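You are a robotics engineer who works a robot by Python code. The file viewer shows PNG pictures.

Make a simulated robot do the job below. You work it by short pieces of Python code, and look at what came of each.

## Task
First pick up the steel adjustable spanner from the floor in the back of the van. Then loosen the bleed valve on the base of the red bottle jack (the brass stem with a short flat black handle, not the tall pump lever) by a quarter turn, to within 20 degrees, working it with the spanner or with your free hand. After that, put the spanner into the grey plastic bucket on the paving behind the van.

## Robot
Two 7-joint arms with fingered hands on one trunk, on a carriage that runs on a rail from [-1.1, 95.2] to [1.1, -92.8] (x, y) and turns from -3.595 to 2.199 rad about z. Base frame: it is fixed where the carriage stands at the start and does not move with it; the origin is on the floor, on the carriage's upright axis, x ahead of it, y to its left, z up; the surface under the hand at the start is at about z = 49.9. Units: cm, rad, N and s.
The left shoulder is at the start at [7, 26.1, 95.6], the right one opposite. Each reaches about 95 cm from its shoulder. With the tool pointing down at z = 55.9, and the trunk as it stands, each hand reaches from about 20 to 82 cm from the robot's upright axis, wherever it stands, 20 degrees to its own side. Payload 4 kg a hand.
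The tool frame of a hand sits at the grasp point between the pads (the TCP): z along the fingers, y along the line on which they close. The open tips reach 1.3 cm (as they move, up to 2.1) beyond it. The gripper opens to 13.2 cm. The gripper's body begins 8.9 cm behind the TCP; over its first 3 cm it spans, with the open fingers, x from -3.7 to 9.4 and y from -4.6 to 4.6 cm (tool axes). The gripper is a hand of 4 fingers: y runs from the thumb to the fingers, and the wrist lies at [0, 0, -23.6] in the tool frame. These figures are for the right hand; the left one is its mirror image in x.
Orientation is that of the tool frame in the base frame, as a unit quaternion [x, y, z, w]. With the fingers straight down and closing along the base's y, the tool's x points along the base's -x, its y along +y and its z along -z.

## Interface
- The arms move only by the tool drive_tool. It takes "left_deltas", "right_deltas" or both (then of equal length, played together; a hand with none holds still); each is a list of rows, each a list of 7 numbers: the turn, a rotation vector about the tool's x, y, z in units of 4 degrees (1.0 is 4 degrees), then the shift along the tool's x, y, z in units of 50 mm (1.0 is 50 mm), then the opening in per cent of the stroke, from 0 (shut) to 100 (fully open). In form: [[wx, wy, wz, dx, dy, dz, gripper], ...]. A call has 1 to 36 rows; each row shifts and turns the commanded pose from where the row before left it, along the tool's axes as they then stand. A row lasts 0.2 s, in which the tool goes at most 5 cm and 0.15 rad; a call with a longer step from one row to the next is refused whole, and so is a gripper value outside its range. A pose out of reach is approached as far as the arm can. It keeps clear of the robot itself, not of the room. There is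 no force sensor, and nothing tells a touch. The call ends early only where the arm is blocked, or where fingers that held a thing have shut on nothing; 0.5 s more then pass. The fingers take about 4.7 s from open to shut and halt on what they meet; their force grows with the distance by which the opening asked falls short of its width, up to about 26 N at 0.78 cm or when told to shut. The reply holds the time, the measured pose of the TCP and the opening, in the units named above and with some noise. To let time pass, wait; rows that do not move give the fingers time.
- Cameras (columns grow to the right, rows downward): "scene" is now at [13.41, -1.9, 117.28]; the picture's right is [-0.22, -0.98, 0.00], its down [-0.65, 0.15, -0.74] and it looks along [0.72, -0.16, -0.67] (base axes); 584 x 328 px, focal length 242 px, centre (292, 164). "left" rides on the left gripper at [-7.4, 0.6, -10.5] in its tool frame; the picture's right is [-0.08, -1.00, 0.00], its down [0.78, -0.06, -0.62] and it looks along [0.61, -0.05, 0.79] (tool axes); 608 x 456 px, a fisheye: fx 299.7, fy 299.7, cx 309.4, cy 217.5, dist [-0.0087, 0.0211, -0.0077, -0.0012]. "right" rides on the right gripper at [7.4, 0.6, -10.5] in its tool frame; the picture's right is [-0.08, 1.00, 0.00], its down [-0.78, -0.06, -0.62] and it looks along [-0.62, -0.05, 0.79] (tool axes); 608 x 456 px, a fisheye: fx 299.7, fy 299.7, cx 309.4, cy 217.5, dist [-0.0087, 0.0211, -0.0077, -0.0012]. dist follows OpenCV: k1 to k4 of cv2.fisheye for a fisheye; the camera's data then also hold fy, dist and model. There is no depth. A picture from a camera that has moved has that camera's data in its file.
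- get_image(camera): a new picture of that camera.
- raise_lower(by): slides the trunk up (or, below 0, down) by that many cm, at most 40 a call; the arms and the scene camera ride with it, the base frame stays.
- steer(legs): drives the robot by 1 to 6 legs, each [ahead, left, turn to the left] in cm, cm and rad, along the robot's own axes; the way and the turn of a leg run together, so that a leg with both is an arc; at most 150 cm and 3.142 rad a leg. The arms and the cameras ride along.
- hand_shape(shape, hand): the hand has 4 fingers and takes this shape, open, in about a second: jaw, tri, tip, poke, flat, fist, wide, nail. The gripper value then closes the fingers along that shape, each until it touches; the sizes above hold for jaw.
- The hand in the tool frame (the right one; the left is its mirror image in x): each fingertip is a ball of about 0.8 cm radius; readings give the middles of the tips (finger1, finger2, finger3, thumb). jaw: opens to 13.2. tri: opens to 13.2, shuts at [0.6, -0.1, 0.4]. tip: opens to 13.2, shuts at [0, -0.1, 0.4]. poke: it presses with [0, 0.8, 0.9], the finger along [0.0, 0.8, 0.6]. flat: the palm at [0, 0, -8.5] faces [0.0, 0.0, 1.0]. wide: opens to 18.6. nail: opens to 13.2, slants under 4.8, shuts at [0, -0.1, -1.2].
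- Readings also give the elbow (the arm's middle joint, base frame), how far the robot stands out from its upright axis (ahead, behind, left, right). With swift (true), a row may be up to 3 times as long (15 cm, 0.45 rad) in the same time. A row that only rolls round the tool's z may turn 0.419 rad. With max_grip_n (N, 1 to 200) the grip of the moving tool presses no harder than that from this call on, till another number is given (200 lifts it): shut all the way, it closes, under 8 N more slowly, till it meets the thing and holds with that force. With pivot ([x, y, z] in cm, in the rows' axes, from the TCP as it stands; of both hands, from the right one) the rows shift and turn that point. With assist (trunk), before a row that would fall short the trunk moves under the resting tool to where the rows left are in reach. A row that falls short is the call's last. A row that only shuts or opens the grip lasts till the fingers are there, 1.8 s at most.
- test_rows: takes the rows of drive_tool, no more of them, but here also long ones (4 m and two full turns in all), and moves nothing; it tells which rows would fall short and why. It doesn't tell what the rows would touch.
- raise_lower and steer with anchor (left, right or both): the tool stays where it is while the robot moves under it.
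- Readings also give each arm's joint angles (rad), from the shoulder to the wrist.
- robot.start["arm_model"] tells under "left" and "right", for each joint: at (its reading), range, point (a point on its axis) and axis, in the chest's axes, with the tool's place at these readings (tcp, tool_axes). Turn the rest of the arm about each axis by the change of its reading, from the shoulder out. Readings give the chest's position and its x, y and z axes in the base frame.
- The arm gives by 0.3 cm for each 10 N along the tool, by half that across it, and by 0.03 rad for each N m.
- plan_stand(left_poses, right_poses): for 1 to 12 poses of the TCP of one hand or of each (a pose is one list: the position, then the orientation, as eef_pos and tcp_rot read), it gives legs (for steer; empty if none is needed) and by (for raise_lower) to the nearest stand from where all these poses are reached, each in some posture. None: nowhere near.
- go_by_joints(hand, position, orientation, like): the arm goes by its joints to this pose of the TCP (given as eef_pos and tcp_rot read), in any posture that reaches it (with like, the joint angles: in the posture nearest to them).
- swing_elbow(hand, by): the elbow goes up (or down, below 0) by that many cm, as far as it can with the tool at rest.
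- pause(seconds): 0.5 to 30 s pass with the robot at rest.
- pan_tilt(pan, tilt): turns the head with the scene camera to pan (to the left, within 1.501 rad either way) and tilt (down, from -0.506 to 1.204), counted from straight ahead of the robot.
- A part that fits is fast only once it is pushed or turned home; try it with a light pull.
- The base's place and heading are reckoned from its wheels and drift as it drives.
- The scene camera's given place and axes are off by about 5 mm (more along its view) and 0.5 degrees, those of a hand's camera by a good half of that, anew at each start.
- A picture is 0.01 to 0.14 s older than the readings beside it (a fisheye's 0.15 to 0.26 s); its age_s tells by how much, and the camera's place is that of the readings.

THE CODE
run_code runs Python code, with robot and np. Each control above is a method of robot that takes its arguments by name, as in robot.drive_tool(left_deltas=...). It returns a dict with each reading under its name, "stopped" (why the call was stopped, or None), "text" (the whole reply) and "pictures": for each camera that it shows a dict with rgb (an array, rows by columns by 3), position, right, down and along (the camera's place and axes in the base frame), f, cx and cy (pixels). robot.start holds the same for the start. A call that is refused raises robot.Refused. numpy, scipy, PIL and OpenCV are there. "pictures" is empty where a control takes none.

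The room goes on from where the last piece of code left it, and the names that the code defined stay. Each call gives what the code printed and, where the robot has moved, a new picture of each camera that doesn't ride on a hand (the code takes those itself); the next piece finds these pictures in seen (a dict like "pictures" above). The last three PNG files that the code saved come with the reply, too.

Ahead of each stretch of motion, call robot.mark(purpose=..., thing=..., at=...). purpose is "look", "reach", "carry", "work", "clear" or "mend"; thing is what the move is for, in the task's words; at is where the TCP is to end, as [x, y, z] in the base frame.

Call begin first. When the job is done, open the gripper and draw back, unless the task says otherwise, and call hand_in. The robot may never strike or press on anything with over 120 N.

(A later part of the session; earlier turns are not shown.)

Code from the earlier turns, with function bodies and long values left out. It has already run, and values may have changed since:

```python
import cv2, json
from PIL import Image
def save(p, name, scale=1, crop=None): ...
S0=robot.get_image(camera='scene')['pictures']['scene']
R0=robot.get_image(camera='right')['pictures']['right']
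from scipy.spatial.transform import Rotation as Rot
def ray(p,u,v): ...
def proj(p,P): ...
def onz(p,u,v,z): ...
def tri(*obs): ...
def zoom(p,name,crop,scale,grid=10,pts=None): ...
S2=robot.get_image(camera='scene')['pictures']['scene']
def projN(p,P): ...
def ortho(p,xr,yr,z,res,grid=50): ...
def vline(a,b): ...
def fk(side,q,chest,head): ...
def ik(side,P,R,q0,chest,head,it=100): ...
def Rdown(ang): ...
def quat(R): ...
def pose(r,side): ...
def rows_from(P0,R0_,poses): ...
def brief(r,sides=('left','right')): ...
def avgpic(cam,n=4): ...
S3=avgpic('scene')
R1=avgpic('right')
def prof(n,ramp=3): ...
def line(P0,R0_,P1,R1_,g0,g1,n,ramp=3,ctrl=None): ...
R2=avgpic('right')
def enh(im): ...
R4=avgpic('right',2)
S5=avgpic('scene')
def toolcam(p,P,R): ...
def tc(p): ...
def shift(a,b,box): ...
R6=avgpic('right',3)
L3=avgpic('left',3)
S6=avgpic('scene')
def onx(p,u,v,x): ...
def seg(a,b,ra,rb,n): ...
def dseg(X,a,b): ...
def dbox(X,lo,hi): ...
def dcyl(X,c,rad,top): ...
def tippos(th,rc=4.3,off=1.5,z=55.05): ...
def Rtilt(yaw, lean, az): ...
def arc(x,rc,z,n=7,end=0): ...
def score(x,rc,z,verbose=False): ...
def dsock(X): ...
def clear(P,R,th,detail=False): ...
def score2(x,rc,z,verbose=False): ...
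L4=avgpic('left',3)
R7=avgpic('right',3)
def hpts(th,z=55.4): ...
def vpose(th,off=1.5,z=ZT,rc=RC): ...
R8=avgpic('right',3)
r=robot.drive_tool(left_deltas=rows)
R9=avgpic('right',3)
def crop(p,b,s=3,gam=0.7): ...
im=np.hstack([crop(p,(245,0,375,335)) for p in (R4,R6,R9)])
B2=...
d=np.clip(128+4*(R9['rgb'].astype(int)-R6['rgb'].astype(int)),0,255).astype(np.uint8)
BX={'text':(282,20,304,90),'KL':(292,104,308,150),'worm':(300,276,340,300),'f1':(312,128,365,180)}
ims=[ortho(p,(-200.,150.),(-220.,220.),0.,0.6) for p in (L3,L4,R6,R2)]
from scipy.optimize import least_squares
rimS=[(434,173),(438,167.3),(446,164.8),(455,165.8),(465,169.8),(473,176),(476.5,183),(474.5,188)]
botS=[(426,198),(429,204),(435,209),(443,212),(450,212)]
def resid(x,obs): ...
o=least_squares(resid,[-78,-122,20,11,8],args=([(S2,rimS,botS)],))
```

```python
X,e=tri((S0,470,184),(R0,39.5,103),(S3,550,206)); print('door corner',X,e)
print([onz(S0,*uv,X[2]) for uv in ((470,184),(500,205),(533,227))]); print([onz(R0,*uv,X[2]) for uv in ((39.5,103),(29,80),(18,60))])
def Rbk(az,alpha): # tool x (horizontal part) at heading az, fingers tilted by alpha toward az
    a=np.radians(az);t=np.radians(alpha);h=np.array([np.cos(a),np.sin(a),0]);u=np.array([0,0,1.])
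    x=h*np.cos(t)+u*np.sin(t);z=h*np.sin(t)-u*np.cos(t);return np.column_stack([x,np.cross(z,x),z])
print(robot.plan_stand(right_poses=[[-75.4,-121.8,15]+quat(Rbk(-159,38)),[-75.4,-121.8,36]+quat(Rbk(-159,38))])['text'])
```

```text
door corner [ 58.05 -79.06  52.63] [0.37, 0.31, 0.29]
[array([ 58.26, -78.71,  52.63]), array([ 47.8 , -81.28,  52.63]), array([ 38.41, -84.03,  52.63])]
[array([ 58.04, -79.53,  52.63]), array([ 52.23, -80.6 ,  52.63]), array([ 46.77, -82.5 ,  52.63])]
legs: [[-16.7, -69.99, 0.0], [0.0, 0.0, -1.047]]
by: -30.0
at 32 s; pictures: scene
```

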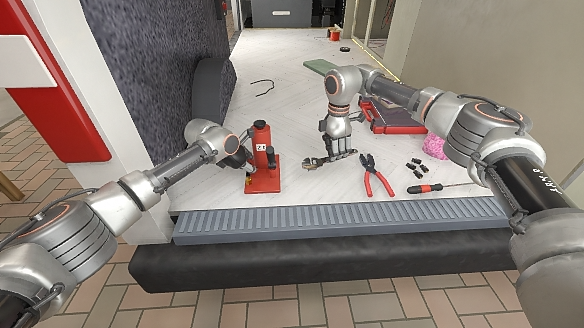

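```python
PL,RL=pose(r,'left');PR,RR=pose(r,'right')
lp=[(PL+np.array(d),RL,100) for d in ((0,-0.3,0.3),(-0.1,-0.4,1.4))]
lp+=line(lp[-1][0],RL,[48,24,68],RL,100,100,13,ramp=2,ctrl=[74,12,65])
rp=line(PR,RR,[63,-19,70],Rbk(12,20),0,0,15,ramp=2)
for p in lp: print(p[0],{k:round(float(v),1) for k,v in clear(p[0],p[1],0).items()})
lrows=rows_from(PL,RL,lp);rrows=rows_from(PR,RR,rp)
print(max(np.linalg.norm(x[3:6]) for x in lrows),max(np.linalg.norm(x[:3]) for x in rrows)*np.radians(4))
ql=np.array(r['left_joint angles']);qr=np.array(r['right_joint angles'])
for a,b in zip(lp,rp):
    ql,e=ik('left',a[0],a[1],ql,[0.1,0,85.5],0.249);qr,e2=ik('right',b[0],b[1],qr,[0.1,0,85.5],0.249)
    pts=fk('left',ql,[0.1,0,85.5],0.249)[2]; arm=np.array([pts[4]+(pts[5]-pts[4])*s for s in np.linspace(0,1,8)]+[pts[3]])
    print('elbow',pts[3],'wrist',pts[5],'pillar',dbox(arm,(55.5,35.5,0),(68,50,200)).min().round(1),e2.round(3))
print(ql,qr)
print(robot.test_rows(left_deltas=lrows,right_deltas=rrows)['text'])
```

```text
[77.51  9.82 55.39] {'body': 1.6, 'lever': 3.7, 'floor': 3.4, 'pillar': 10.7, 'valve': 0.8, 'tip': 0.4}
[77.41  9.72 56.49] {'body': 1.7, 'lever': 3.6, 'floor': 4.5, 'pillar': 10.8, 'valve': 1.8, 'tip': 0.8}
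[77.18  9.87 57.  ] {'body': 1.9, 'lever': 3.7, 'floor': 5.0, 'pillar': 10.7, 'valve': 2.3, 'tip': 1.0}
[76.6  10.21 57.99] {'body': 2.6, 'lever': 4.2, 'floor': 6.0, 'pillar': 10.3, 'valve': 3.4, 'tip': 1.8}
[75.42 10.87 59.4 ] {'body': 3.9, 'lever': 5.0, 'floor': 7.4, 'pillar': 9.6, 'valve': 5.0, 'tip': 3.0}
[73.87 11.69 60.72] {'body': 5.7, 'lever': 5.9, 'floor': 8.7, 'pillar': 8.8, 'valve': 6.5, 'tip': 4.3}
[71.94 12.66 61.95] {'body': 7.9, 'lever': 7.0, 'floor': 9.9, 'pillar': 7.9, 'valve': 8.1, 'tip': 5.7}
[69.64 13.8  63.09] {'body': 10.4, 'lever': 8.1, 'floor': 11.1, 'pillar': 6.7, 'valve': 10.1, 'tip': 7.5}
[66.97 15.1  64.13] {'body': 13.4, 'lever': 9.5, 'floor': 12.1, 'pillar': 5.4, 'valve': 12.4, 'tip': 10.0}
[63.92 16.56 65.09] {'body': 16.9, 'lever': 11.3, 'floor': 13.1, 'pillar': 4.0, 'valve': 15.1, 'tip': 13.0}
[60.5  18.18 65.95] {'body': 20.8, 'lever': 13.8, 'floor': 13.9, 'pillar': 3.6, 'valve': 18.1, 'tip': 16.4}
[56.71 19.96 66.73] {'body': 25.0, 'lever': 16.9, 'floor': 14.7, 'pillar': 4.9, 'valve': 21.6, 'tip': 20.3}
[52.54 21.9  67.41] {'body': 29.6, 'lever': 20.6, 'floor': 15.4, 'pillar': 5.9, 'valve': 25.5, 'tip': 24.6}
[49.56 23.28 67.81] {'body': 33.0, 'lever': 23.4, 'floor': 15.8, 'pillar': 5.7, 'valve': 28.4, 'tip': 27.7}
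[48. 24. 68.] {'body': 34.7, 'lever': 24.9, 'floor': 16.0, 'pillar': 6.2, 'valve': 30.0, 'tip': 29.4}
0.9294620953145938 0.11084588517516528
elbow [36.17 32.6  75.93] wrist [67.98 19.62 74.67] pillar 10.1 0.0
elbow [36.23 32.94 76.38] wrist [67.88 19.52 75.77] pillar 10.0 0.0
elbow [36.17 33.48 76.5 ] wrist [67.66 19.66 76.28] pillar 9.7 0.0
elbow [35.98 34.68 76.7 ] wrist [67.08 20.01 77.27] pillar 9.1 0.0
elbow [35.53 36.71 76.92] wrist [65.9  20.67 78.68] pillar 8.3 0.0
elbow [34.87 38.95 77.07] wrist [64.34 21.48 80.  ] pillar 7.7 0.0
elbow [33.97 41.34 77.17] wrist [62.42 22.46 81.23] pillar 7.1 0.0
elbow [32.81 43.84 77.24] wrist [60.12 23.6  82.37] pillar 6.9 0.0
elbow [31.35 46.42 77.3 ] wrist [57.44 24.9  83.41] pillar 7.1 0.0
elbow [29.55 49.06 77.37] wrist [54.4  26.35 84.37] pillar 7.6 0.0
elbow [27.36 51.72 77.49] wrist [50.98 27.97 85.23] pillar 8.6 0.0
elbow [24.7 54.4 77.7] wrist [47.18 29.75 86.01] pillar 10.1 0.0
elbow [21.45 57.05 78.07] wrist [43.01 31.7  86.69] pillar 13.1 0.0
elbow [18.89 58.78 78.46] wrist [40.03 33.08 87.09] pillar 15.7 0.0
elbow [17.45 59.63 78.71] wrist [38.47 33.8  87.28] pillar 17.1 0.0
[ 1.26  0.9  -1.2   2.37  1.29 -1.22  1.71] [ 1.69  1.11 -1.49  1.84 -1.71  1.49 -0.8 ]
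every row is in reach
left fingertips at the last pose, as now bent (base frame): [[48.4, 24.5, 72.3], [47.5, 26.3, 71.0], [46.7, 28.0, 69.7], [48.1, 24.1, 67.8]]
right fingertips at the last pose, as now bent (base frame): [[65.6, -19.5, 70.4], [63.4, -20.0, 69.7], [61.4, -20.6, 68.9], [62.9, -18.0, 70.0]]
at 32 s; pictures: scene
```

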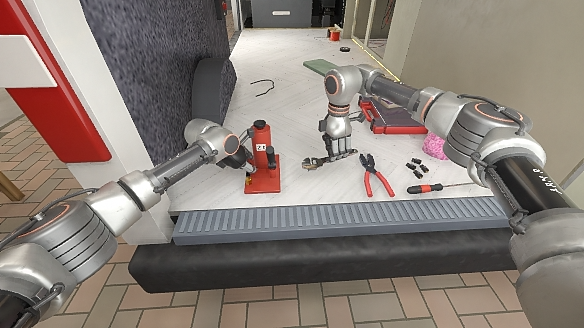

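```python
lp=[(PL+np.array(d),RL,100) for d in ((0,-0.3,0.3),(-0.1,-0.4,1.4))]
lp+=line(lp[-1][0],RL,[55,17,74],Rtilt(45,30,175),100,100,13,ramp=2,ctrl=[74,11,67])
for p in lp: print(p[0],{k:round(float(v),1) for k,v in clear(p[0],p[1],0).items()})
lrows=rows_from(PL,RL,lp)
print(max(np.linalg.norm(x[3:6]) for x in lrows))
ql=np.array(r['left_joint angles'])
for a in lp:
    ql,e=ik('left',a[0],a[1],ql,[0.1,0,85.5],0.249)
    _,_,pts,ax=fk('left',ql,[0.1,0,85.5],0.249); arm=np.array([pts[4]+(pts[5]-pts[4])*s for s in np.linspace(0,1,8)]+[pts[3]])
    print('elbow',pts[3],'wrist',pts[5],'pillar',dbox(arm,(55.5,35.5,0),(68,50,200)).min().round(1))
print(robot.test_rows(left_deltas=lrows,right_deltas=rrows)['text'])
```

```text
[77.51  9.82 55.39] {'body': 1.6, 'lever': 3.7, 'floor': 3.4, 'pillar': 10.7, 'valve': 0.8, 'tip': 0.4}
[77.41  9.72 56.49] {'body': 1.7, 'lever': 3.6, 'floor': 4.5, 'pillar': 10.8, 'valve': 1.8, 'tip': 0.8}
[77.19  9.8  57.12] {'body': 1.9, 'lever': 3.6, 'floor': 5.1, 'pillar': 11.0, 'valve': 2.5, 'tip': 1.2}
[76.66  9.99 58.37] {'body': 2.5, 'lever': 3.9, 'floor': 6.3, 'pillar': 11.3, 'valve': 3.7, 'tip': 2.2}
[75.65 10.34 60.2 ] {'body': 3.5, 'lever': 4.2, 'floor': 8.2, 'pillar': 11.7, 'valve': 5.7, 'tip': 3.9}
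[74.39 10.77 61.96] {'body': 4.9, 'lever': 4.3, 'floor': 9.9, 'pillar': 12.0, 'valve': 7.5, 'tip': 5.6}
[72.87 11.28 63.67] {'body': 6.5, 'lever': 4.6, 'floor': 11.7, 'pillar': 12.3, 'valve': 9.4, 'tip': 7.3}
[71.09 11.86 65.32] {'body': 8.7, 'lever': 5.5, 'floor': 13.3, 'pillar': 12.5, 'valve': 11.5, 'tip': 9.1}
[69.05 12.52 66.91] {'body': 11.2, 'lever': 6.1, 'floor': 14.9, 'pillar': 12.6, 'valve': 13.8, 'tip': 11.2}
[66.76 13.26 68.44] {'body': 14.1, 'lever': 7.2, 'floor': 16.4, 'pillar': 12.7, 'valve': 16.3, 'tip': 13.6}
[64.2  14.08 69.92] {'body': 17.1, 'lever': 8.7, 'floor': 17.9, 'pillar': 12.9, 'valve': 18.9, 'tip': 16.1}
[61.39 14.97 71.34] {'body': 20.4, 'lever': 10.7, 'floor': 19.4, 'pillar': 13.1, 'valve': 21.6, 'tip': 19.0}
[58.33 15.95 72.7 ] {'body': 23.9, 'lever': 13.2, 'floor': 20.7, 'pillar': 12.4, 'valve': 24.4, 'tip': 22.1}
[56.14 16.64 73.57] {'body': 26.4, 'lever': 15.2, 'floor': 21.6, 'pillar': 11.8, 'valve': 26.4, 'tip': 24.3}
[55. 17. 74.] {'body': 27.6, 'lever': 16.2, 'floor': 22.0, 'pillar': 11.5, 'valve': 27.5, 'tip': 25.4}
0.6988591196521381
elbow [36.17 32.6  75.93] wrist [67.98 19.62 74.67] pillar 10.1
elbow [36.23 32.94 76.38] wrist [67.88 19.52 75.77] pillar 10.0
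elbow [36.19 33.45 76.58] wrist [67.55 19.35 76.47] pillar 9.9
elbow [36.1  34.46 77.  ] wrist [66.81 19.04 77.85] pillar 9.7
elbow [35.9  35.96 77.65] wrist [65.51 18.63 79.86] pillar 9.5
elbow [35.64 37.44 78.32] wrist [63.97 18.29 81.79] pillar 9.5
elbow [35.31 38.9  79.  ] wrist [62.19 18.01 83.64] pillar 9.7
elbow [34.9  40.34 79.69] wrist [60.18 17.8  85.42] pillar 10.1
elbow [34.43 41.78 80.39] wrist [57.94 17.66 87.12] pillar 10.8
elbow [33.88 43.19 81.1 ] wrist [55.46 17.59 88.74] pillar 11.5
elbow [33.26 44.58 81.84] wrist [52.75 17.59 90.29] pillar 12.6
elbow [32.58 45.93 82.61] wrist [49.81 17.67 91.76] pillar 14.0
elbow [31.84 47.24 83.42] wrist [46.64 17.81 93.15] pillar 15.7
elbow [31.31 48.09 84.  ] wrist [44.39 17.95 94.03] pillar 17.1
elbow [31.04 48.5  84.3 ] wrist [43.23 18.03 94.46] pillar 17.8
every row is in reach
left fingertips at the last pose, as now bent (base frame): [[55.4, 16.6, 78.2], [54.0, 18.2, 77.3], [52.6, 19.8, 76.5], [55.2, 17.3, 73.8]]
right fingertips at the last pose, as now bent (base frame): [[65.6, -19.5, 70.4], [63.4, -20.0, 69.7], [61.4, -20.6, 68.9], [62.9, -18.0, 70.0]]
at 32 s; pictures: scene
```

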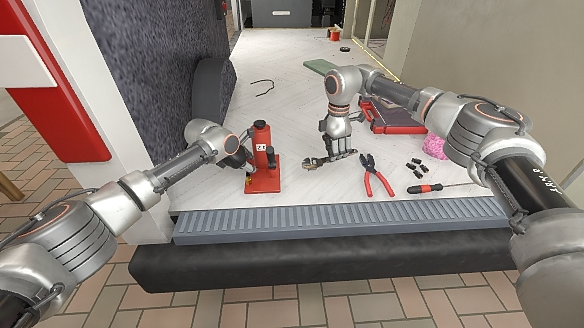

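```python
robot.mark(purpose='clear',thing='bleed valve',at=[55,17,74])
r=robot.drive_tool(left_deltas=lrows,right_deltas=rrows); brief(r); print(r['stands out'])
L7=avgpic('left',3); R10=avgpic('right',3); S10=avgpic('scene')
print({k:shift(R9,R10,b) for k,b in BX.items()})
save(L7,'a.png',2); save(R10,'b.png',2)
Image.fromarray(np.hstack([ortho(p,(66.,86.),(2.,18.),55.3,0.04,grid=2) for p in (S6,S10,L7,R10)])).save('c.png')
```

```text
t 35.3 stopped None base [0.09, -0.04, 0.249] chest [0.14, 0.01, 85.53]
left [55.17, 17.23, 74.15] [0.369, 0.893, 0.08, 0.246] w 0.01 q [1.545, 0.459, -1.361, 2.152, 1.145, -1.628, 2.178] elbow [30.58, 48.74, 85.48] tips [[-2.27, 1.12, -3.3], [0.01, 1.15, -3.3], [2.26, 1.08, -3.4], [0.04, -0.01, 0.28]]
right [63.09, -18.87, 70.09] [0.98, 0.101, 0.173, -0.018] w 1.39 q [1.698, 1.101, -1.503, 1.836, -1.71, 1.48, -0.794] elbow [39.55, -50.18, 88.16] tips [[2.28, 1.09, 0.6], [-0.03, 1.14, 0.42], [-2.36, 1.38, 0.44], [0.02, -1.03, 0.12]]
[62.4, 38.3, 115.9, 113.5]
{'text': (-0.03, -0.77, 0.25), 'KL': (0.33, -0.29, 0.58), 'worm': (-0.79, 1.95, 0.37), 'f1': (-0.41, -0.01, 0.82)}
at 35 s; pictures: scene, a.png, b.png, c.png
```

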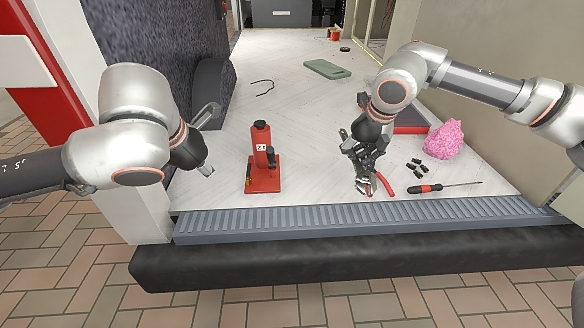

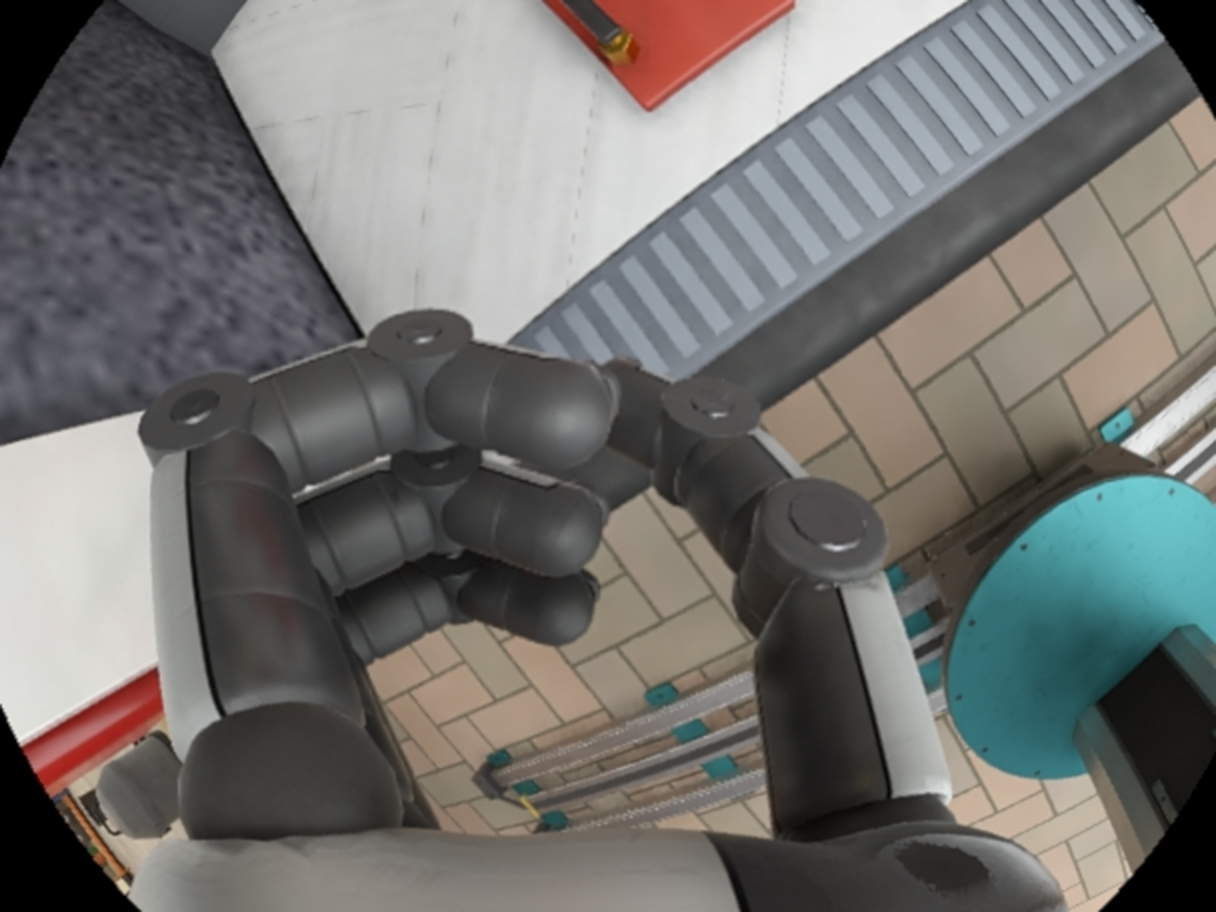

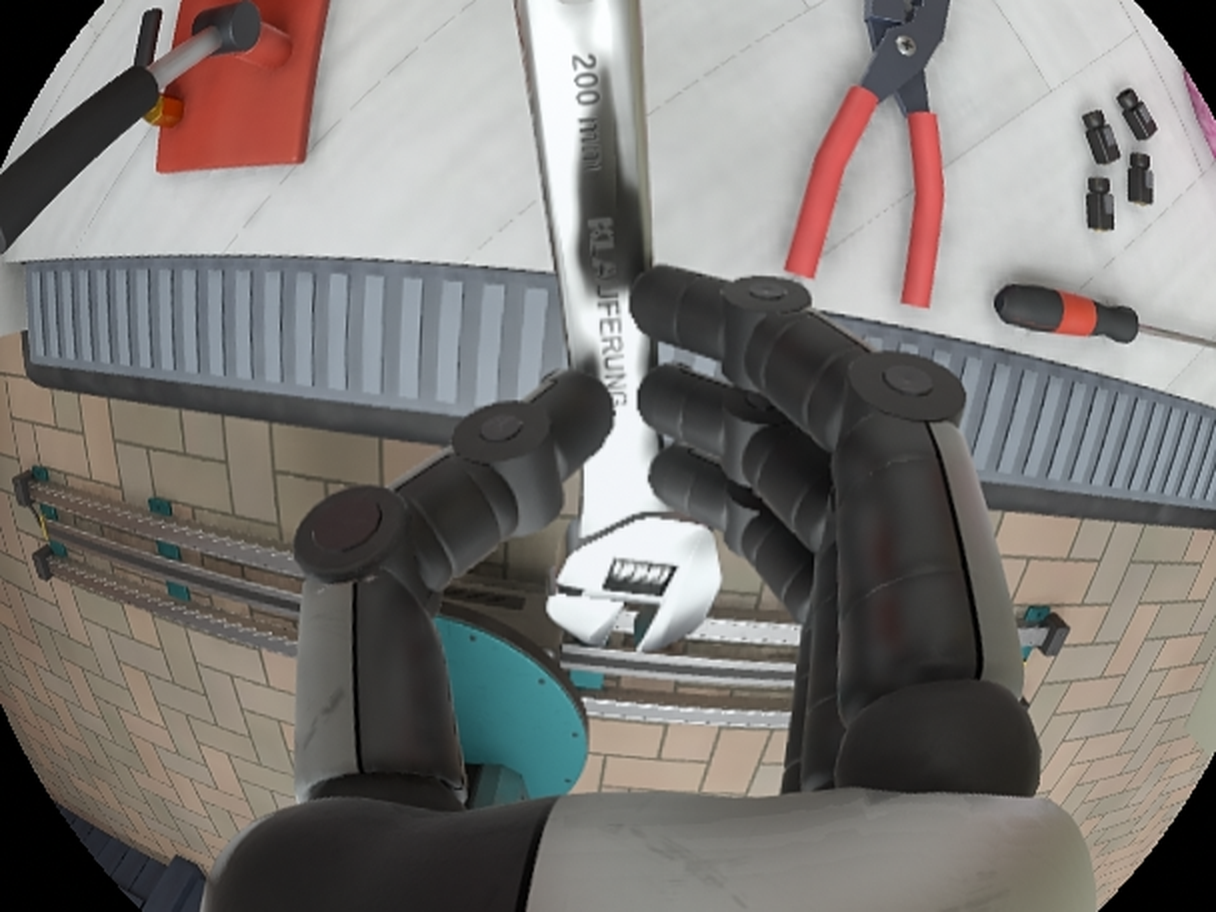

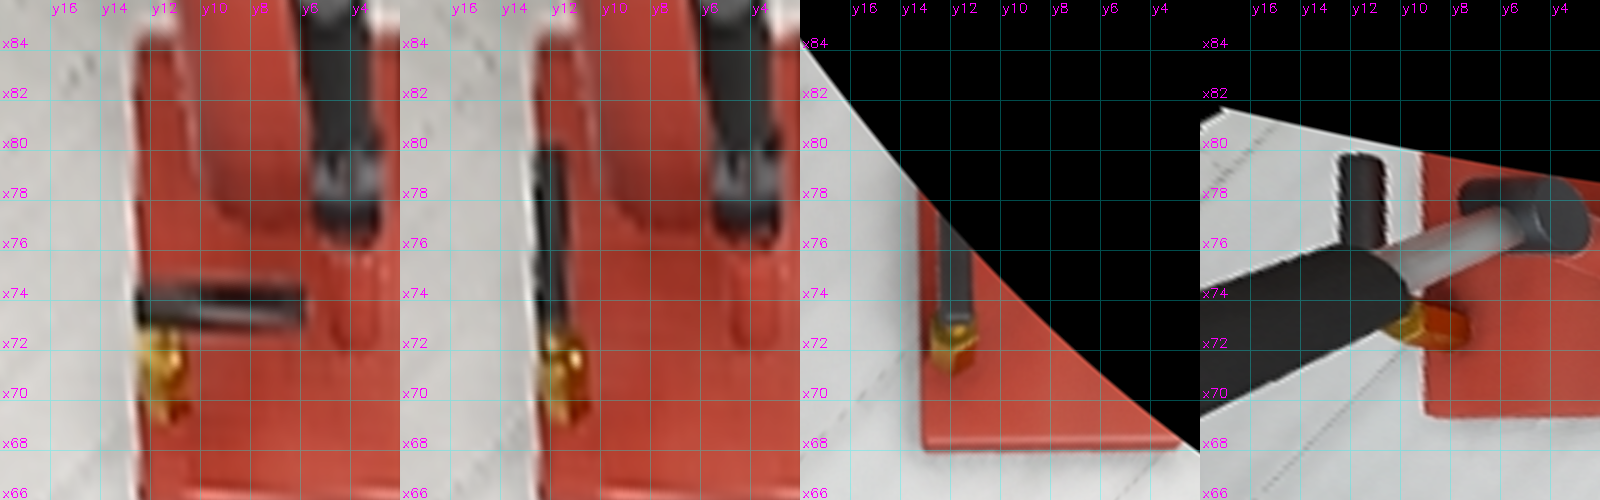

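```python
def leg(dxy,h): return [float(dxy[0]*np.cos(h)+dxy[1]*np.sin(h)),float(-dxy[0]*np.sin(h)+dxy[1]*np.cos(h)),0.0]
ud=np.array([2.2,-188.0]);ud/=np.linalg.norm(ud)
H=-2.53
legs=[leg(ud*8,0.249),[0,0,H-0.249],leg(ud*83,H)]
print(legs)
robot.mark(purpose='carry',thing='steel adjustable spanner',at=[-64.6,-95.7,70.0])
r=robot.steer(legs=legs); brief(r); print(r['stands out'])
R11=avgpic('right',3); S11=avgpic('scene')
save(S11,'a.png',3); save(R11,'b.png',2)
```

```text
[[-1.880620814172325, -7.775812841967187, 0.0], [0, 0, -2.779], [46.857862315901336, 68.50796113725787, 0.0]]
t 47.0 stopped None base [0.91, -88.86, -2.566] chest [1.03, -88.99, 85.58]
left [-45.48, -123.11, 74.08] [0.941, -0.218, -0.23, 0.119] w 0.01 q [1.543, 0.457, -1.361, 2.15, 1.145, -1.628, 2.176] elbow [-12.22, -145.2, 85.31] tips [[-2.27, 1.12, -3.3], [0.01, 1.15, -3.3], [2.26, 1.08, -3.4], [0.04, -0.01, 0.28]]
right [-64.8, -91.59, 70.02] [-0.26, 0.95, -0.046, -0.168] w 1.39 q [1.698, 1.101, -1.503, 1.834, -1.71, 1.48, -0.794] elbow [-52.56, -54.89, 88.14] tips [[2.28, 1.09, 0.6], [0.0, 1.26, 0.41], [-2.36, 1.38, 0.44], [0.02, -1.03, 0.12]]
[62.4, 120.2, 46.6, 179.8]
at 47 s; pictures: scene, a.png, b.png
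```

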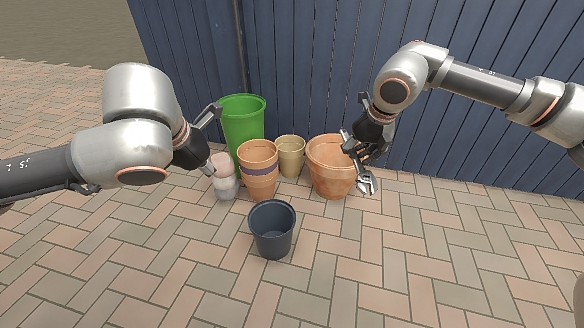

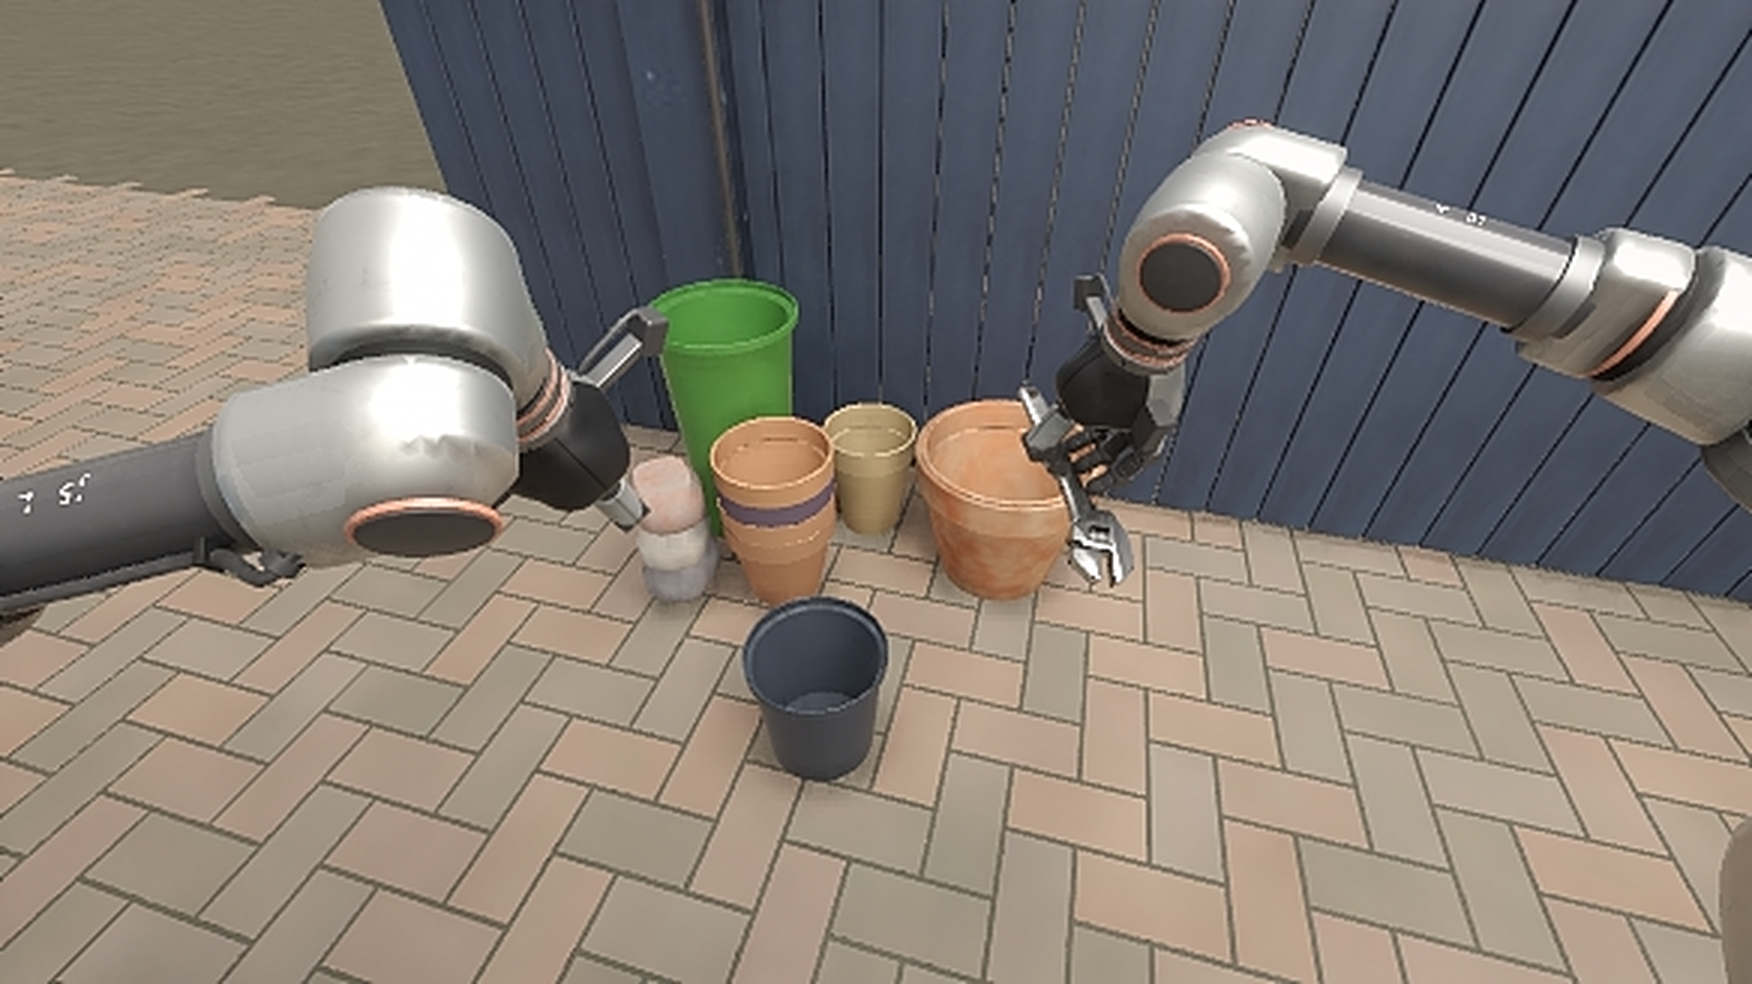

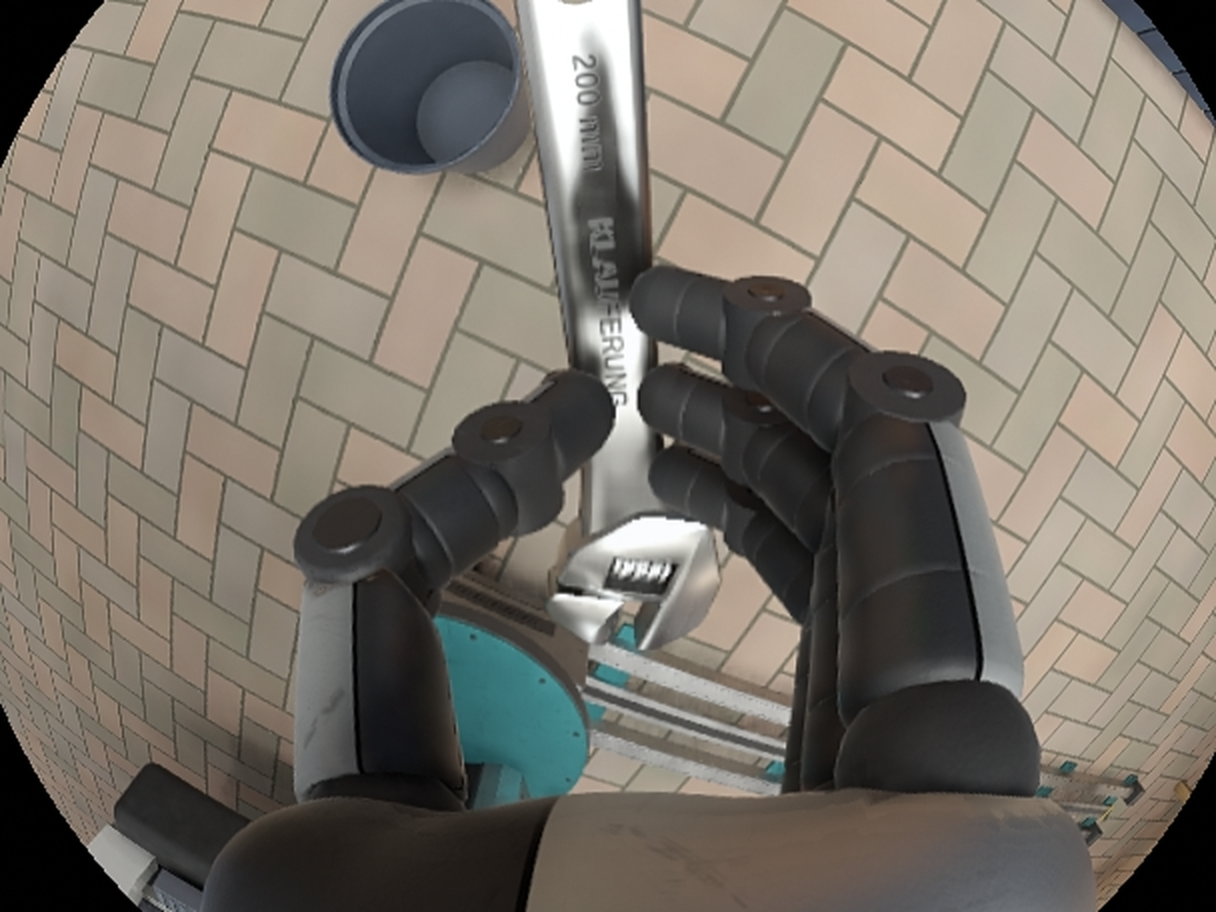

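```python
def gam(p,g=0.7): q=dict(p); q['rgb']=(255*(p['rgb']/255.)**g).astype(np.uint8); return q
zoom(gam(S11),'a.png',(235,190,310,270),12)
zoom(gam(R11),'b.png',(155,0,275,100),9)
L8=avgpic('left',3); save(L8,'c.png',2)
```

```text
at 47 s; pictures: a.png, b.png, c.png
```

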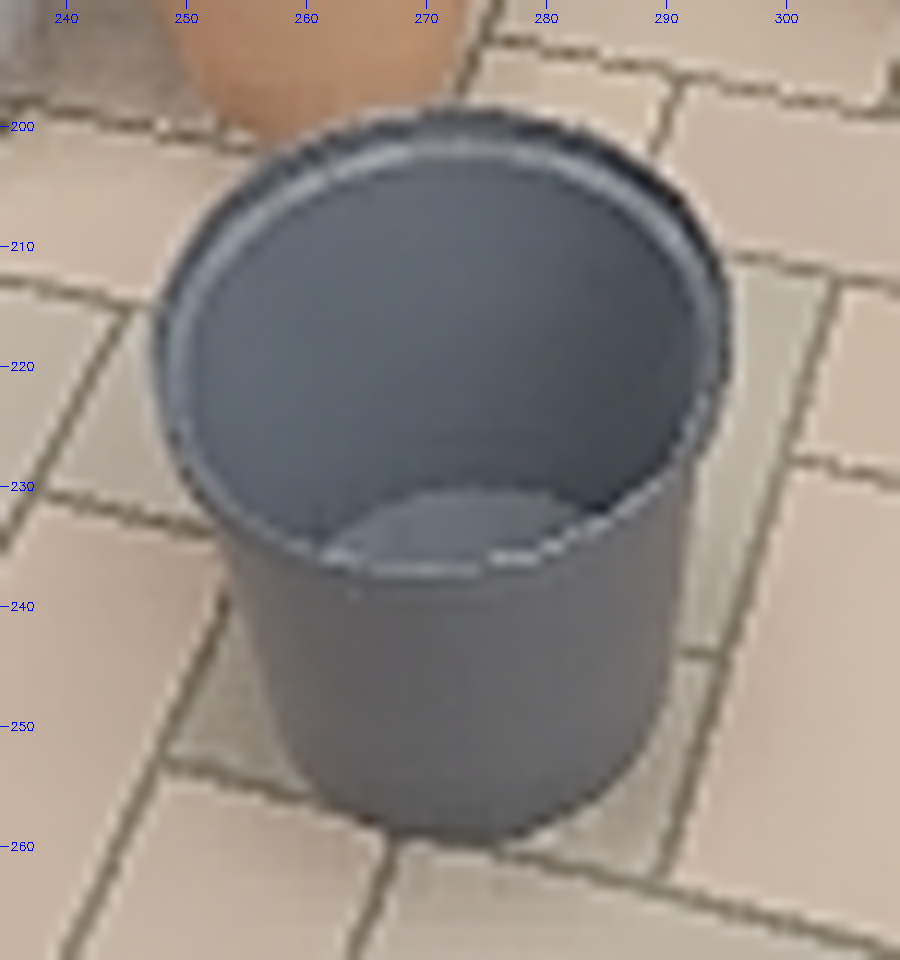

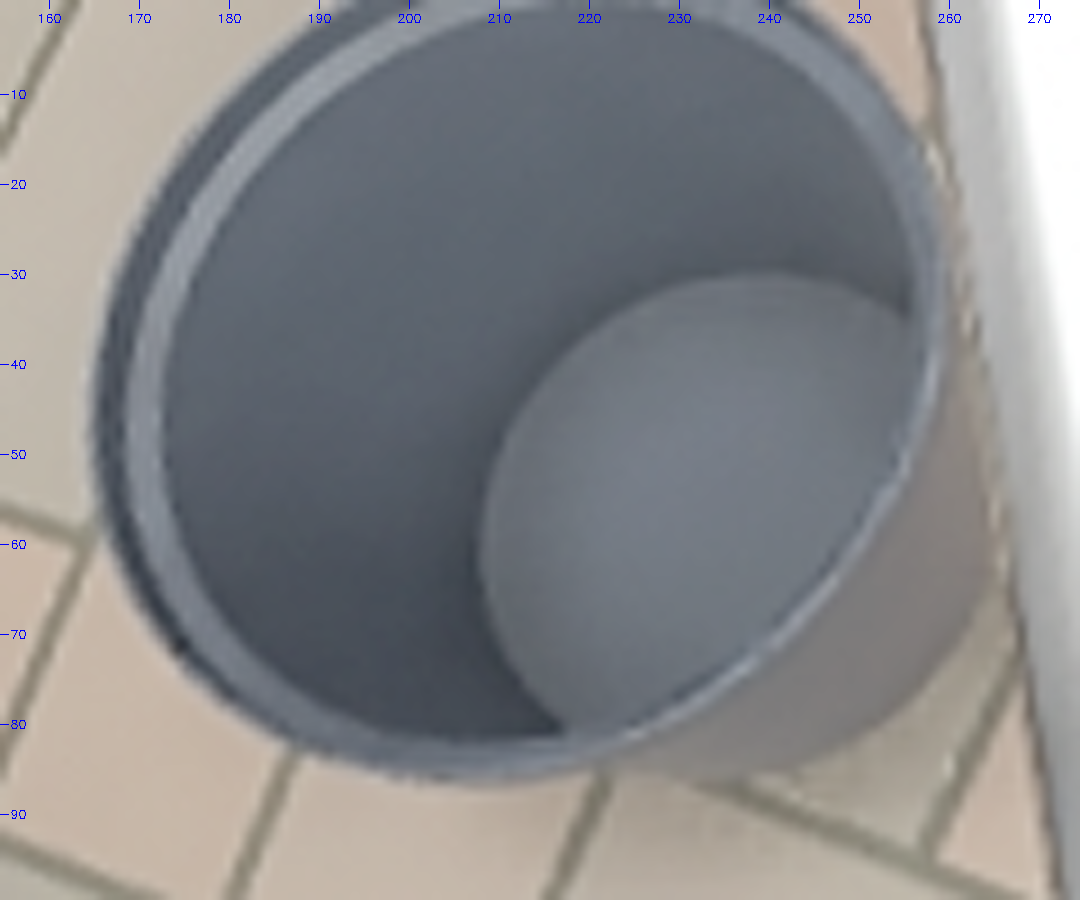

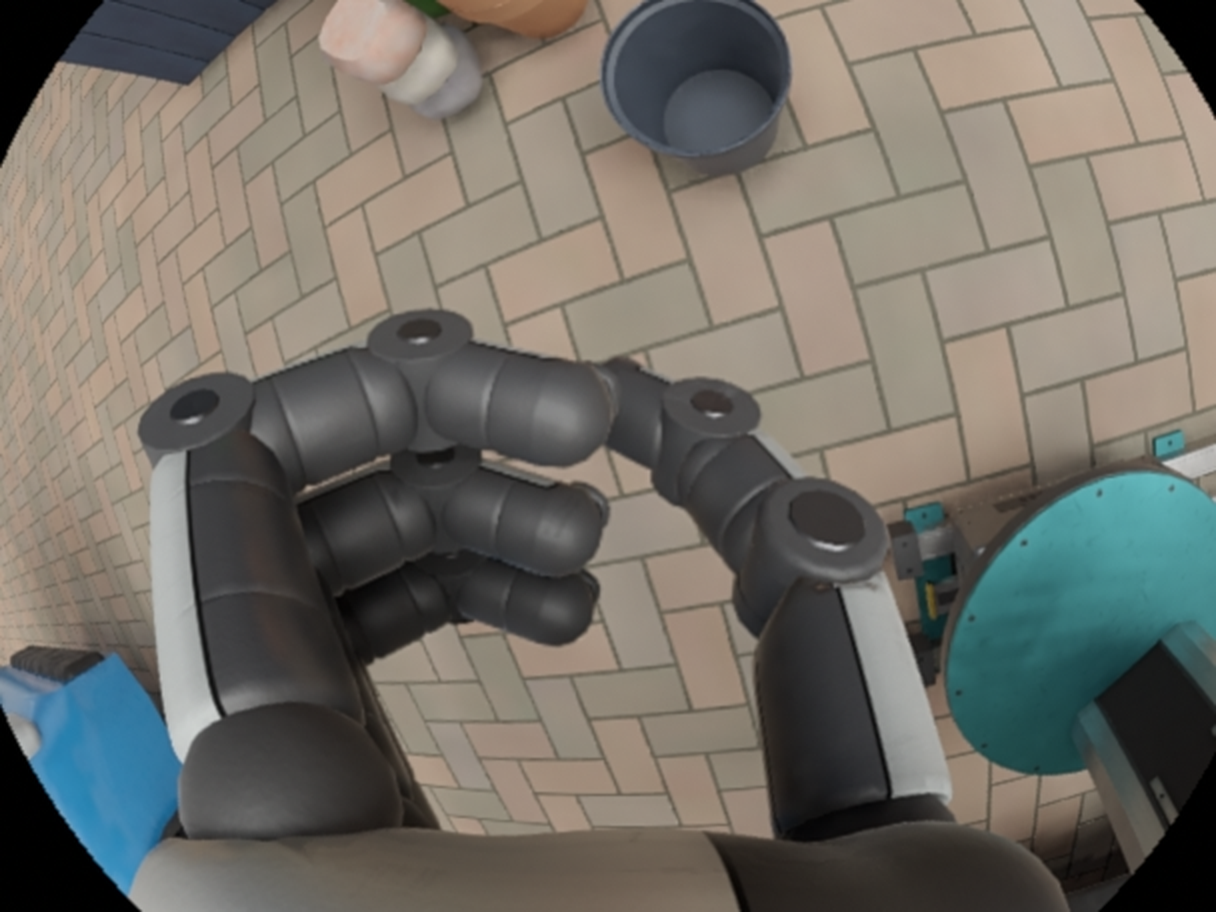

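```python
def zz(pts,x0,y0,s): return [(x0+u/s-0.5,y0+v/s-0.5) for u,v in pts]
rim=[(R11,zz([(88,420),(120,260),(230,100),(340,2),(795,2),(900,110),(948,300),(905,480),(770,660),(600,763),(470,785),(300,750),(170,650)],155,0,9)),
     (S11,zz([(150,345),(200,220),(310,135),(460,102),(600,135),(700,215),(735,330),(690,455),(590,535),(420,580),(280,555),(190,475)],235,190,12)),
     (L8,zz([(602,80),(616,30),(645,1),(757,1),(783,30),(791,70),(778,115),(745,145),(700,157),(655,150),(620,125)],0,0,2))]
ledge=[(R11,zz([(162,420),(200,250),(300,110),(420,25),(760,25),(860,125),(912,280),(480,742),(340,715),(240,645),(180,540)],155,0,9)),
       (S11,zz([(190,365),(240,245),(340,180),(460,158),(580,185),(665,250),(702,350)],235,190,12))]
botin=[(R11,zz([(478,550),(510,420),(600,320),(750,270),(880,302),(500,660),(555,725)],155,0,9)),
       (S11,zz([(330,540),(400,498),(480,488),(560,498)],235,190,12)),(L8,zz([(664,118),(680,84),(718,69),(755,80),(772,105)],0,0,2))]
botout=[(R11,zz([(995,560),(950,660),(860,735),(740,775)],155,0,9)),(S11,zz([(272,670),(300,750),(370,815),(470,843),(570,820),(640,755),(665,690)],235,190,12))]
def cfit(obs,z0,fixz=False):
    f=lambda x:[np.linalg.norm(onz(p,u,v,z0 if fixz else x[2])[:2]-x[:2])-x[3] for p,uv in obs for u,v in uv]
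    o=least_squares(f,[-76,-121,z0,9]); return o.x,round(float(np.std(o.fun)),2)
print('rim',cfit(rim,21));print('ledge',cfit(ledge,20));print('botin',cfit(botin,0.5));print('botout',cfit(botout,0,True))
for o_ in rim: print(cfit([o_],21.5,True))
# spanner ends in the tool frame
PR,RR=pose(r,'right'); TS=toolcam(S11,PR,RR);TC=toolcam(R11,PR,RR)
zoom(gam(S11),'a.png',(330,85,410,205),9)
```

```text
rim (array([ -74.95, -121.16,   22.9 ,   10.68]), 0.21)
ledge (array([ -75.18, -121.45,   20.75,    9.63]), 0.15)
botin (array([ -74.89, -121.25,    2.19,    8.06]), 0.17)
botout (array([ -75.54, -121.44,   -1.12,    8.22]), 0.28)
(array([ -75.02, -121.61,   26.02,   10.82]), 0.09)
(array([ -76.01, -121.92,   21.57,   10.98]), 0.12)
(array([ -75.66, -121.13,  455.82,   10.92]), 0.1)
at 47 s; pictures: a.png
```

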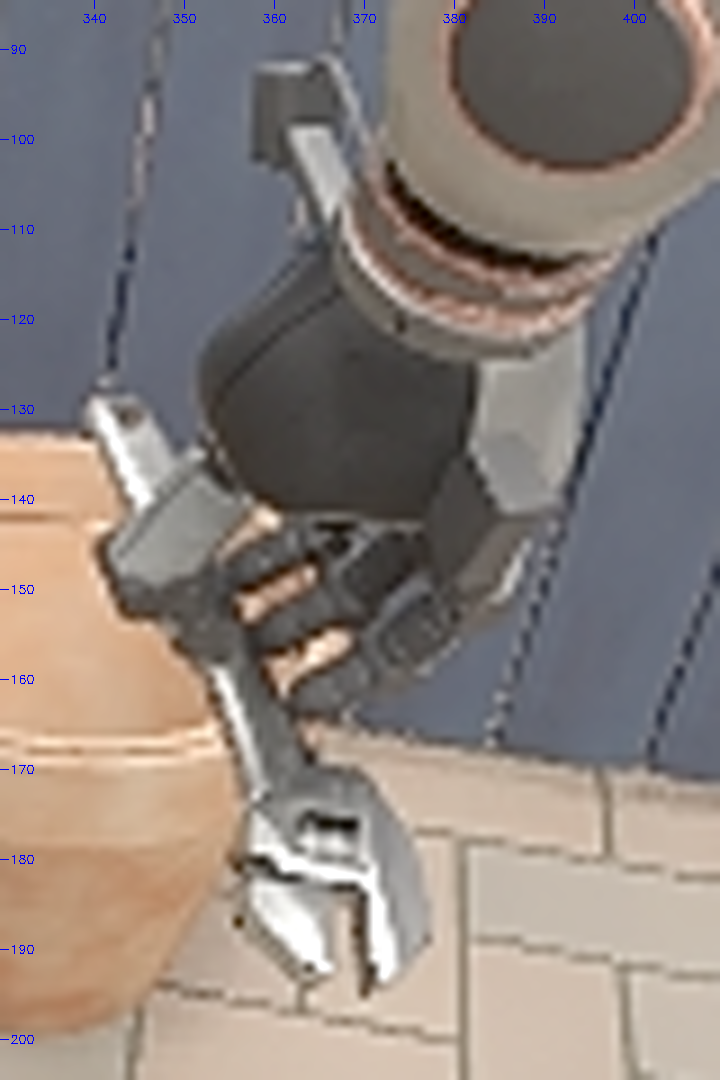

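```python
print('tDIP',onx(TC,250,214,1.05),'tPIP',onx(TC,172,263,1.15),'fDIP',onx(TC,382,145,3.15),'fPIP',onx(TC,453,189,3.2))
print('jaw tip',*tri((TS,371,194.5),(TC,320,325)),'worm',*tri((TS,366,178),(TC,320,288)),'hole',*tri((TS,344.5,132),(TC,287,2)))
print('end',onz(TS,341.5,128,1.0))
def ony(p,u,v,y):
    o,d=ray(p,u,v); return o+d*(y-o[1])/d[1]
# small block on the palm: right hand seen in S5 (from +y) and S11
P5=np.array([77.92,-16.24,53.62]);R5m=Rot.from_quat([0.826,-0.563,0.001,0.001]).as_matrix();T5=toolcam(S5,P5,R5m)
print('block',[ony(T5,*uv,2.0) for uv in ((315.7,146),(316.5,137),(322,146))])
sp=seg((0,-1.0,0.12),(0,-2.2,-1.4),0.9,1.0,3)+seg((0,-2.2,-1.4),(0,-3.9,-4.3),1.0,1.2,4)+seg((0,-3.9,-4.3),(0,-2.9,-8.5),1.2,1.2,4)
for x in (-2.3,0,2.3): sp+=seg((x,1.1,0.45),(x,3.2,-0.6),0.85,0.95,3)+seg((x,3.2,-0.6),(x,5.3,-3.9),0.95,1.1,4)+seg((x,5.3,-3.9),(x,3.6,-9.2),1.1,1.1,4)
for x in (-1.9,0,1.9):
    for y in (-2.6,0,2.6):
        for z in (-10.3,-12.5): sp.append((np.array([x,y,z]),2.0))
sp+=seg((-4.6,1.5,-11.8),(-4.6,1.5,-14.5),1.1,1.1,3)+seg((7.9,0.6,-11.2),(3,0.6,-15),2.2,1.5,4)+seg((0,0,-14.5),(0,0,-19),3.6,3.2,3)+seg((0,0,-21),(0,0,-23.6),4,5.2,2)
NH=len(sp)
for x,y,rad in ((9.2,0,.4),(8.7,.6,.4),(8.7,-.7,.4),(6,0,.5),(4,0,.5),(-11.0,0.1,.45),(-10.6,-1.5,.45),(-9.6,1.7,.6),(-8.8,-2.5,.6),(-7.5,2,.7),(-7.5,0,1)): sp.append((np.array([x,y,1.15+0.2*y]),rad))
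RP=np.array([s[0] for s in sp]);RRad=np.array([s[1] for s in sp])
BC=np.array([-75.1,-121.4])
def bclear(P,R):
    X=P+RP@R.T; Q=np.stack([np.linalg.norm(X[:,:2]-BC,axis=1),X[:,2]],-1)
    d=np.minimum.reduce([dseg(Q,(8.05,1.3),(9.6,20.8)),dseg(Q,(9.6,20.8),(9.75,22.5)),dseg(Q,(9.75,22.5),(10.8,22.5)),dseg(Q,(0,1.3),(8.05,1.3))])
    out=(Q[:,1]<22.5)&(Q[:,0]>8.05+(Q[:,1]-1.3)*0.0795); d=np.where(out,-d,d)-RRad
    return d[:NH].min(),d[NH:].min(),(X[NH:,2]-RRad[NH:]).min(),(X[NH:,2]+RRad[NH:]).max()
for al in range(30,66,3):
    R=Rbk(-140,al); h=np.array([np.cos(np.radians(-140)),np.sin(np.radians(-140)),0]);lat=np.array([-h[1],h[0],0]);best=None
    for off in np.arange(-1,7,0.25):
      for l in (-0.5,0,0.5):
        for z in np.arange(26,8,-0.25):
            c=bclear(np.r_[BC,z]+h*off+lat*l,R)
            if min(c[:2])<0.7: break
            if best is None or c[2]<best[0][2]: best=(c,off,l,z)
    print(al,None if best is None else (np.round(best[0],1),best[1:]))
```

```text
tDIP [ 1.05 -2.21 -2.18] tPIP [ 1.15 -4.44 -4.63] fDIP [ 3.15  2.53 -1.6 ] fPIP [ 3.2   3.89 -4.49]
jaw tip [-11.04  -0.4    0.6 ] [0.17, 0.17] worm [-6.65 -0.06  0.44] [0.03, 0.03] hole [ 8.04 -0.32  0.34] [0.06, 0.06]
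end [10.1  -0.34  1.  ]
block [array([ -7.77,   2.  , -12.63]), array([ -7.72,   2.  , -15.81]), array([ -5.54,   2.  , -11.98])]
30 (array([ 2.3,  0.9, 13.5, 24.5]), (np.float64(1.25), -0.5, np.float64(20.5)))
33 (array([ 2. ,  0.8, 12.3, 24.2]), (np.float64(1.0), -0.5, np.float64(19.75)))
36 (array([ 1.6,  0.7, 10.9, 23.6]), (np.float64(0.75), -0.5, np.float64(18.75)))
39 (array([ 0.9,  0.7, 10. , 23.5]), (np.float64(0.25), -0.5, np.float64(18.25)))
42 (array([ 0.8,  0.9, 10.1, 24.5]), (np.float64(0.0), 0, np.float64(18.75)))
45 (array([ 0.7,  0.9,  9.7, 24.8]), (np.float64(3.25), 0, np.float64(18.75)))
48 (array([ 0.7,  0.9,  9.8, 25.7]), (np.float64(3.5), 0.5, np.float64(19.25)))
51 (array([ 0.7,  0.7,  9.8, 26.3]), (np.float64(4.25), -0.5, np.float64(19.5)))
54 (array([ 0.7,  0.9,  9.7, 26.9]), (np.float64(5.0), 0.5, np.float64(19.75)))
57 (array([ 0.7,  0.7,  9.9, 27.7]), (np.float64(5.5), 0, np.float64(20.25)))
60 (array([ 0.7,  0.7, 10.2, 28.5]), (np.float64(6.25), 0, np.float64(20.75)))
63 (array([ 0.7,  1.3, 10.5, 29.3]), (np.float64(6.75), 0, np.float64(21.25)))
at 47 s; pictures: none, as the robot has not moved
```

```python
PL6=np.array([66.22,22.06,79.73]);RL6=Rot.from_quat([0,1,0.001,0]).as_matrix();T6=toolcam(S6,PL6,RL6)
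for x in (5,6,7): print(x,[onx(T6,*uv,x) for uv in zz([(192,243),(228,243),(250,322),(215,322)],120,20,5)])
for x in (-5,-6,-7): print(x,[onx(TS,*uv,x) for uv in zz([(470,450),(500,515),(560,495),(588,400),(490,345)],330,85,9)])
for y in (0,1,2,3): print(y,[ony(T5,*uv,y) for uv in zz([(268,175),(260,262),(290,280)],290,120,10)])
ch=np.array(r['chest position']);hd=r['robot x, y, heading'][2]
for dz in (-25,-28,-31):
  for az in (-140,):
    q,e=ik('right',np.r_[BC,18.5],Rbk(az,40),r['right_joint angles'],ch+[0,0,dz],hd); print(dz,az,q,round(e,3),fk('right',q,ch+[0,0,dz],hd)[2][[1,3,5]].ravel())
```

```text
5 [array([  5.  ,   1.04, -13.59]), array([  5.  ,  -0.27, -13.57]), array([  5.  ,  -0.15, -10.59]), array([  5.  ,   1.17, -10.62])]
6 [array([  6.  ,   0.57, -13.9 ]), array([  6.  ,  -0.71, -13.88]), array([  6.  ,  -0.59, -10.96]), array([  6.  ,   0.7 , -10.98])]
7 [array([  7. ,   0.1, -14.2]), array([  7.  ,  -1.15, -14.18]), array([  7.  ,  -1.04, -11.33]), array([  7.  ,   0.23, -11.35])]
-5 [array([ -5.  ,  -1.98, -15.18]), array([ -5.  ,   0.07, -12.34]), array([ -5.  ,   1.41, -12.79]), array([ -5.  ,   0.31, -16.39]), array([ -5.  ,  -3.16, -18.82])]
-6 [array([ -6.  ,  -3.12, -16.67]), array([ -6.  ,  -1.16, -13.96]), array([ -6.  ,   0.12, -14.38]), array([ -6.  ,  -0.93, -17.83]), array([ -6.  ,  -4.26, -20.16])]
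-7 [array([ -7.  ,  -4.27, -18.16]), array([ -7.  ,  -2.39, -15.57]), array([ -7.  ,  -1.17, -15.98]), array([ -7.  ,  -2.17, -19.27]), array([ -7.  ,  -5.35, -21.5 ])]
0 [array([ -6.57,   0.  , -14.34]), array([ -6.64,   0.  , -11.16]), array([ -5.49,   0.  , -10.14])]
1 [array([ -7.18,   1.  , -15.09]), array([ -7.24,   1.  , -11.96]), array([ -6.12,   1.  , -10.96])]
2 [array([ -7.79,   2.  , -15.83]), array([ -7.85,   2.  , -12.77]), array([ -6.75,   2.  , -11.78])]
3 [array([ -8.39,   3.  , -16.57]), array([ -8.46,   3.  , -13.57]), array([ -7.37,   3.  , -12.6 ])]
-25 -140 [ 1.25  0.31 -1.59  0.83 -2.16  0.68 -0.89] 0.0 [ -19.05  -70.91   60.58  -52.62  -82.7    49.08  -63.46 -111.63   36.61]
-28 -140 [ 1.29  0.34 -1.58  0.9  -2.15  0.73 -0.87] 0.0 [ -19.05  -70.91   57.58  -53.4   -81.86   47.66  -63.46 -111.63   36.61]
-31 -140 [ 1.34  0.37 -1.58  0.96 -2.14  0.78 -0.87] 0.0 [ -19.05  -70.91   54.58  -54.02  -81.17   46.2   -63.46 -111.63   36.61]
at 47 s; pictures: none, as the robot has not moved
```

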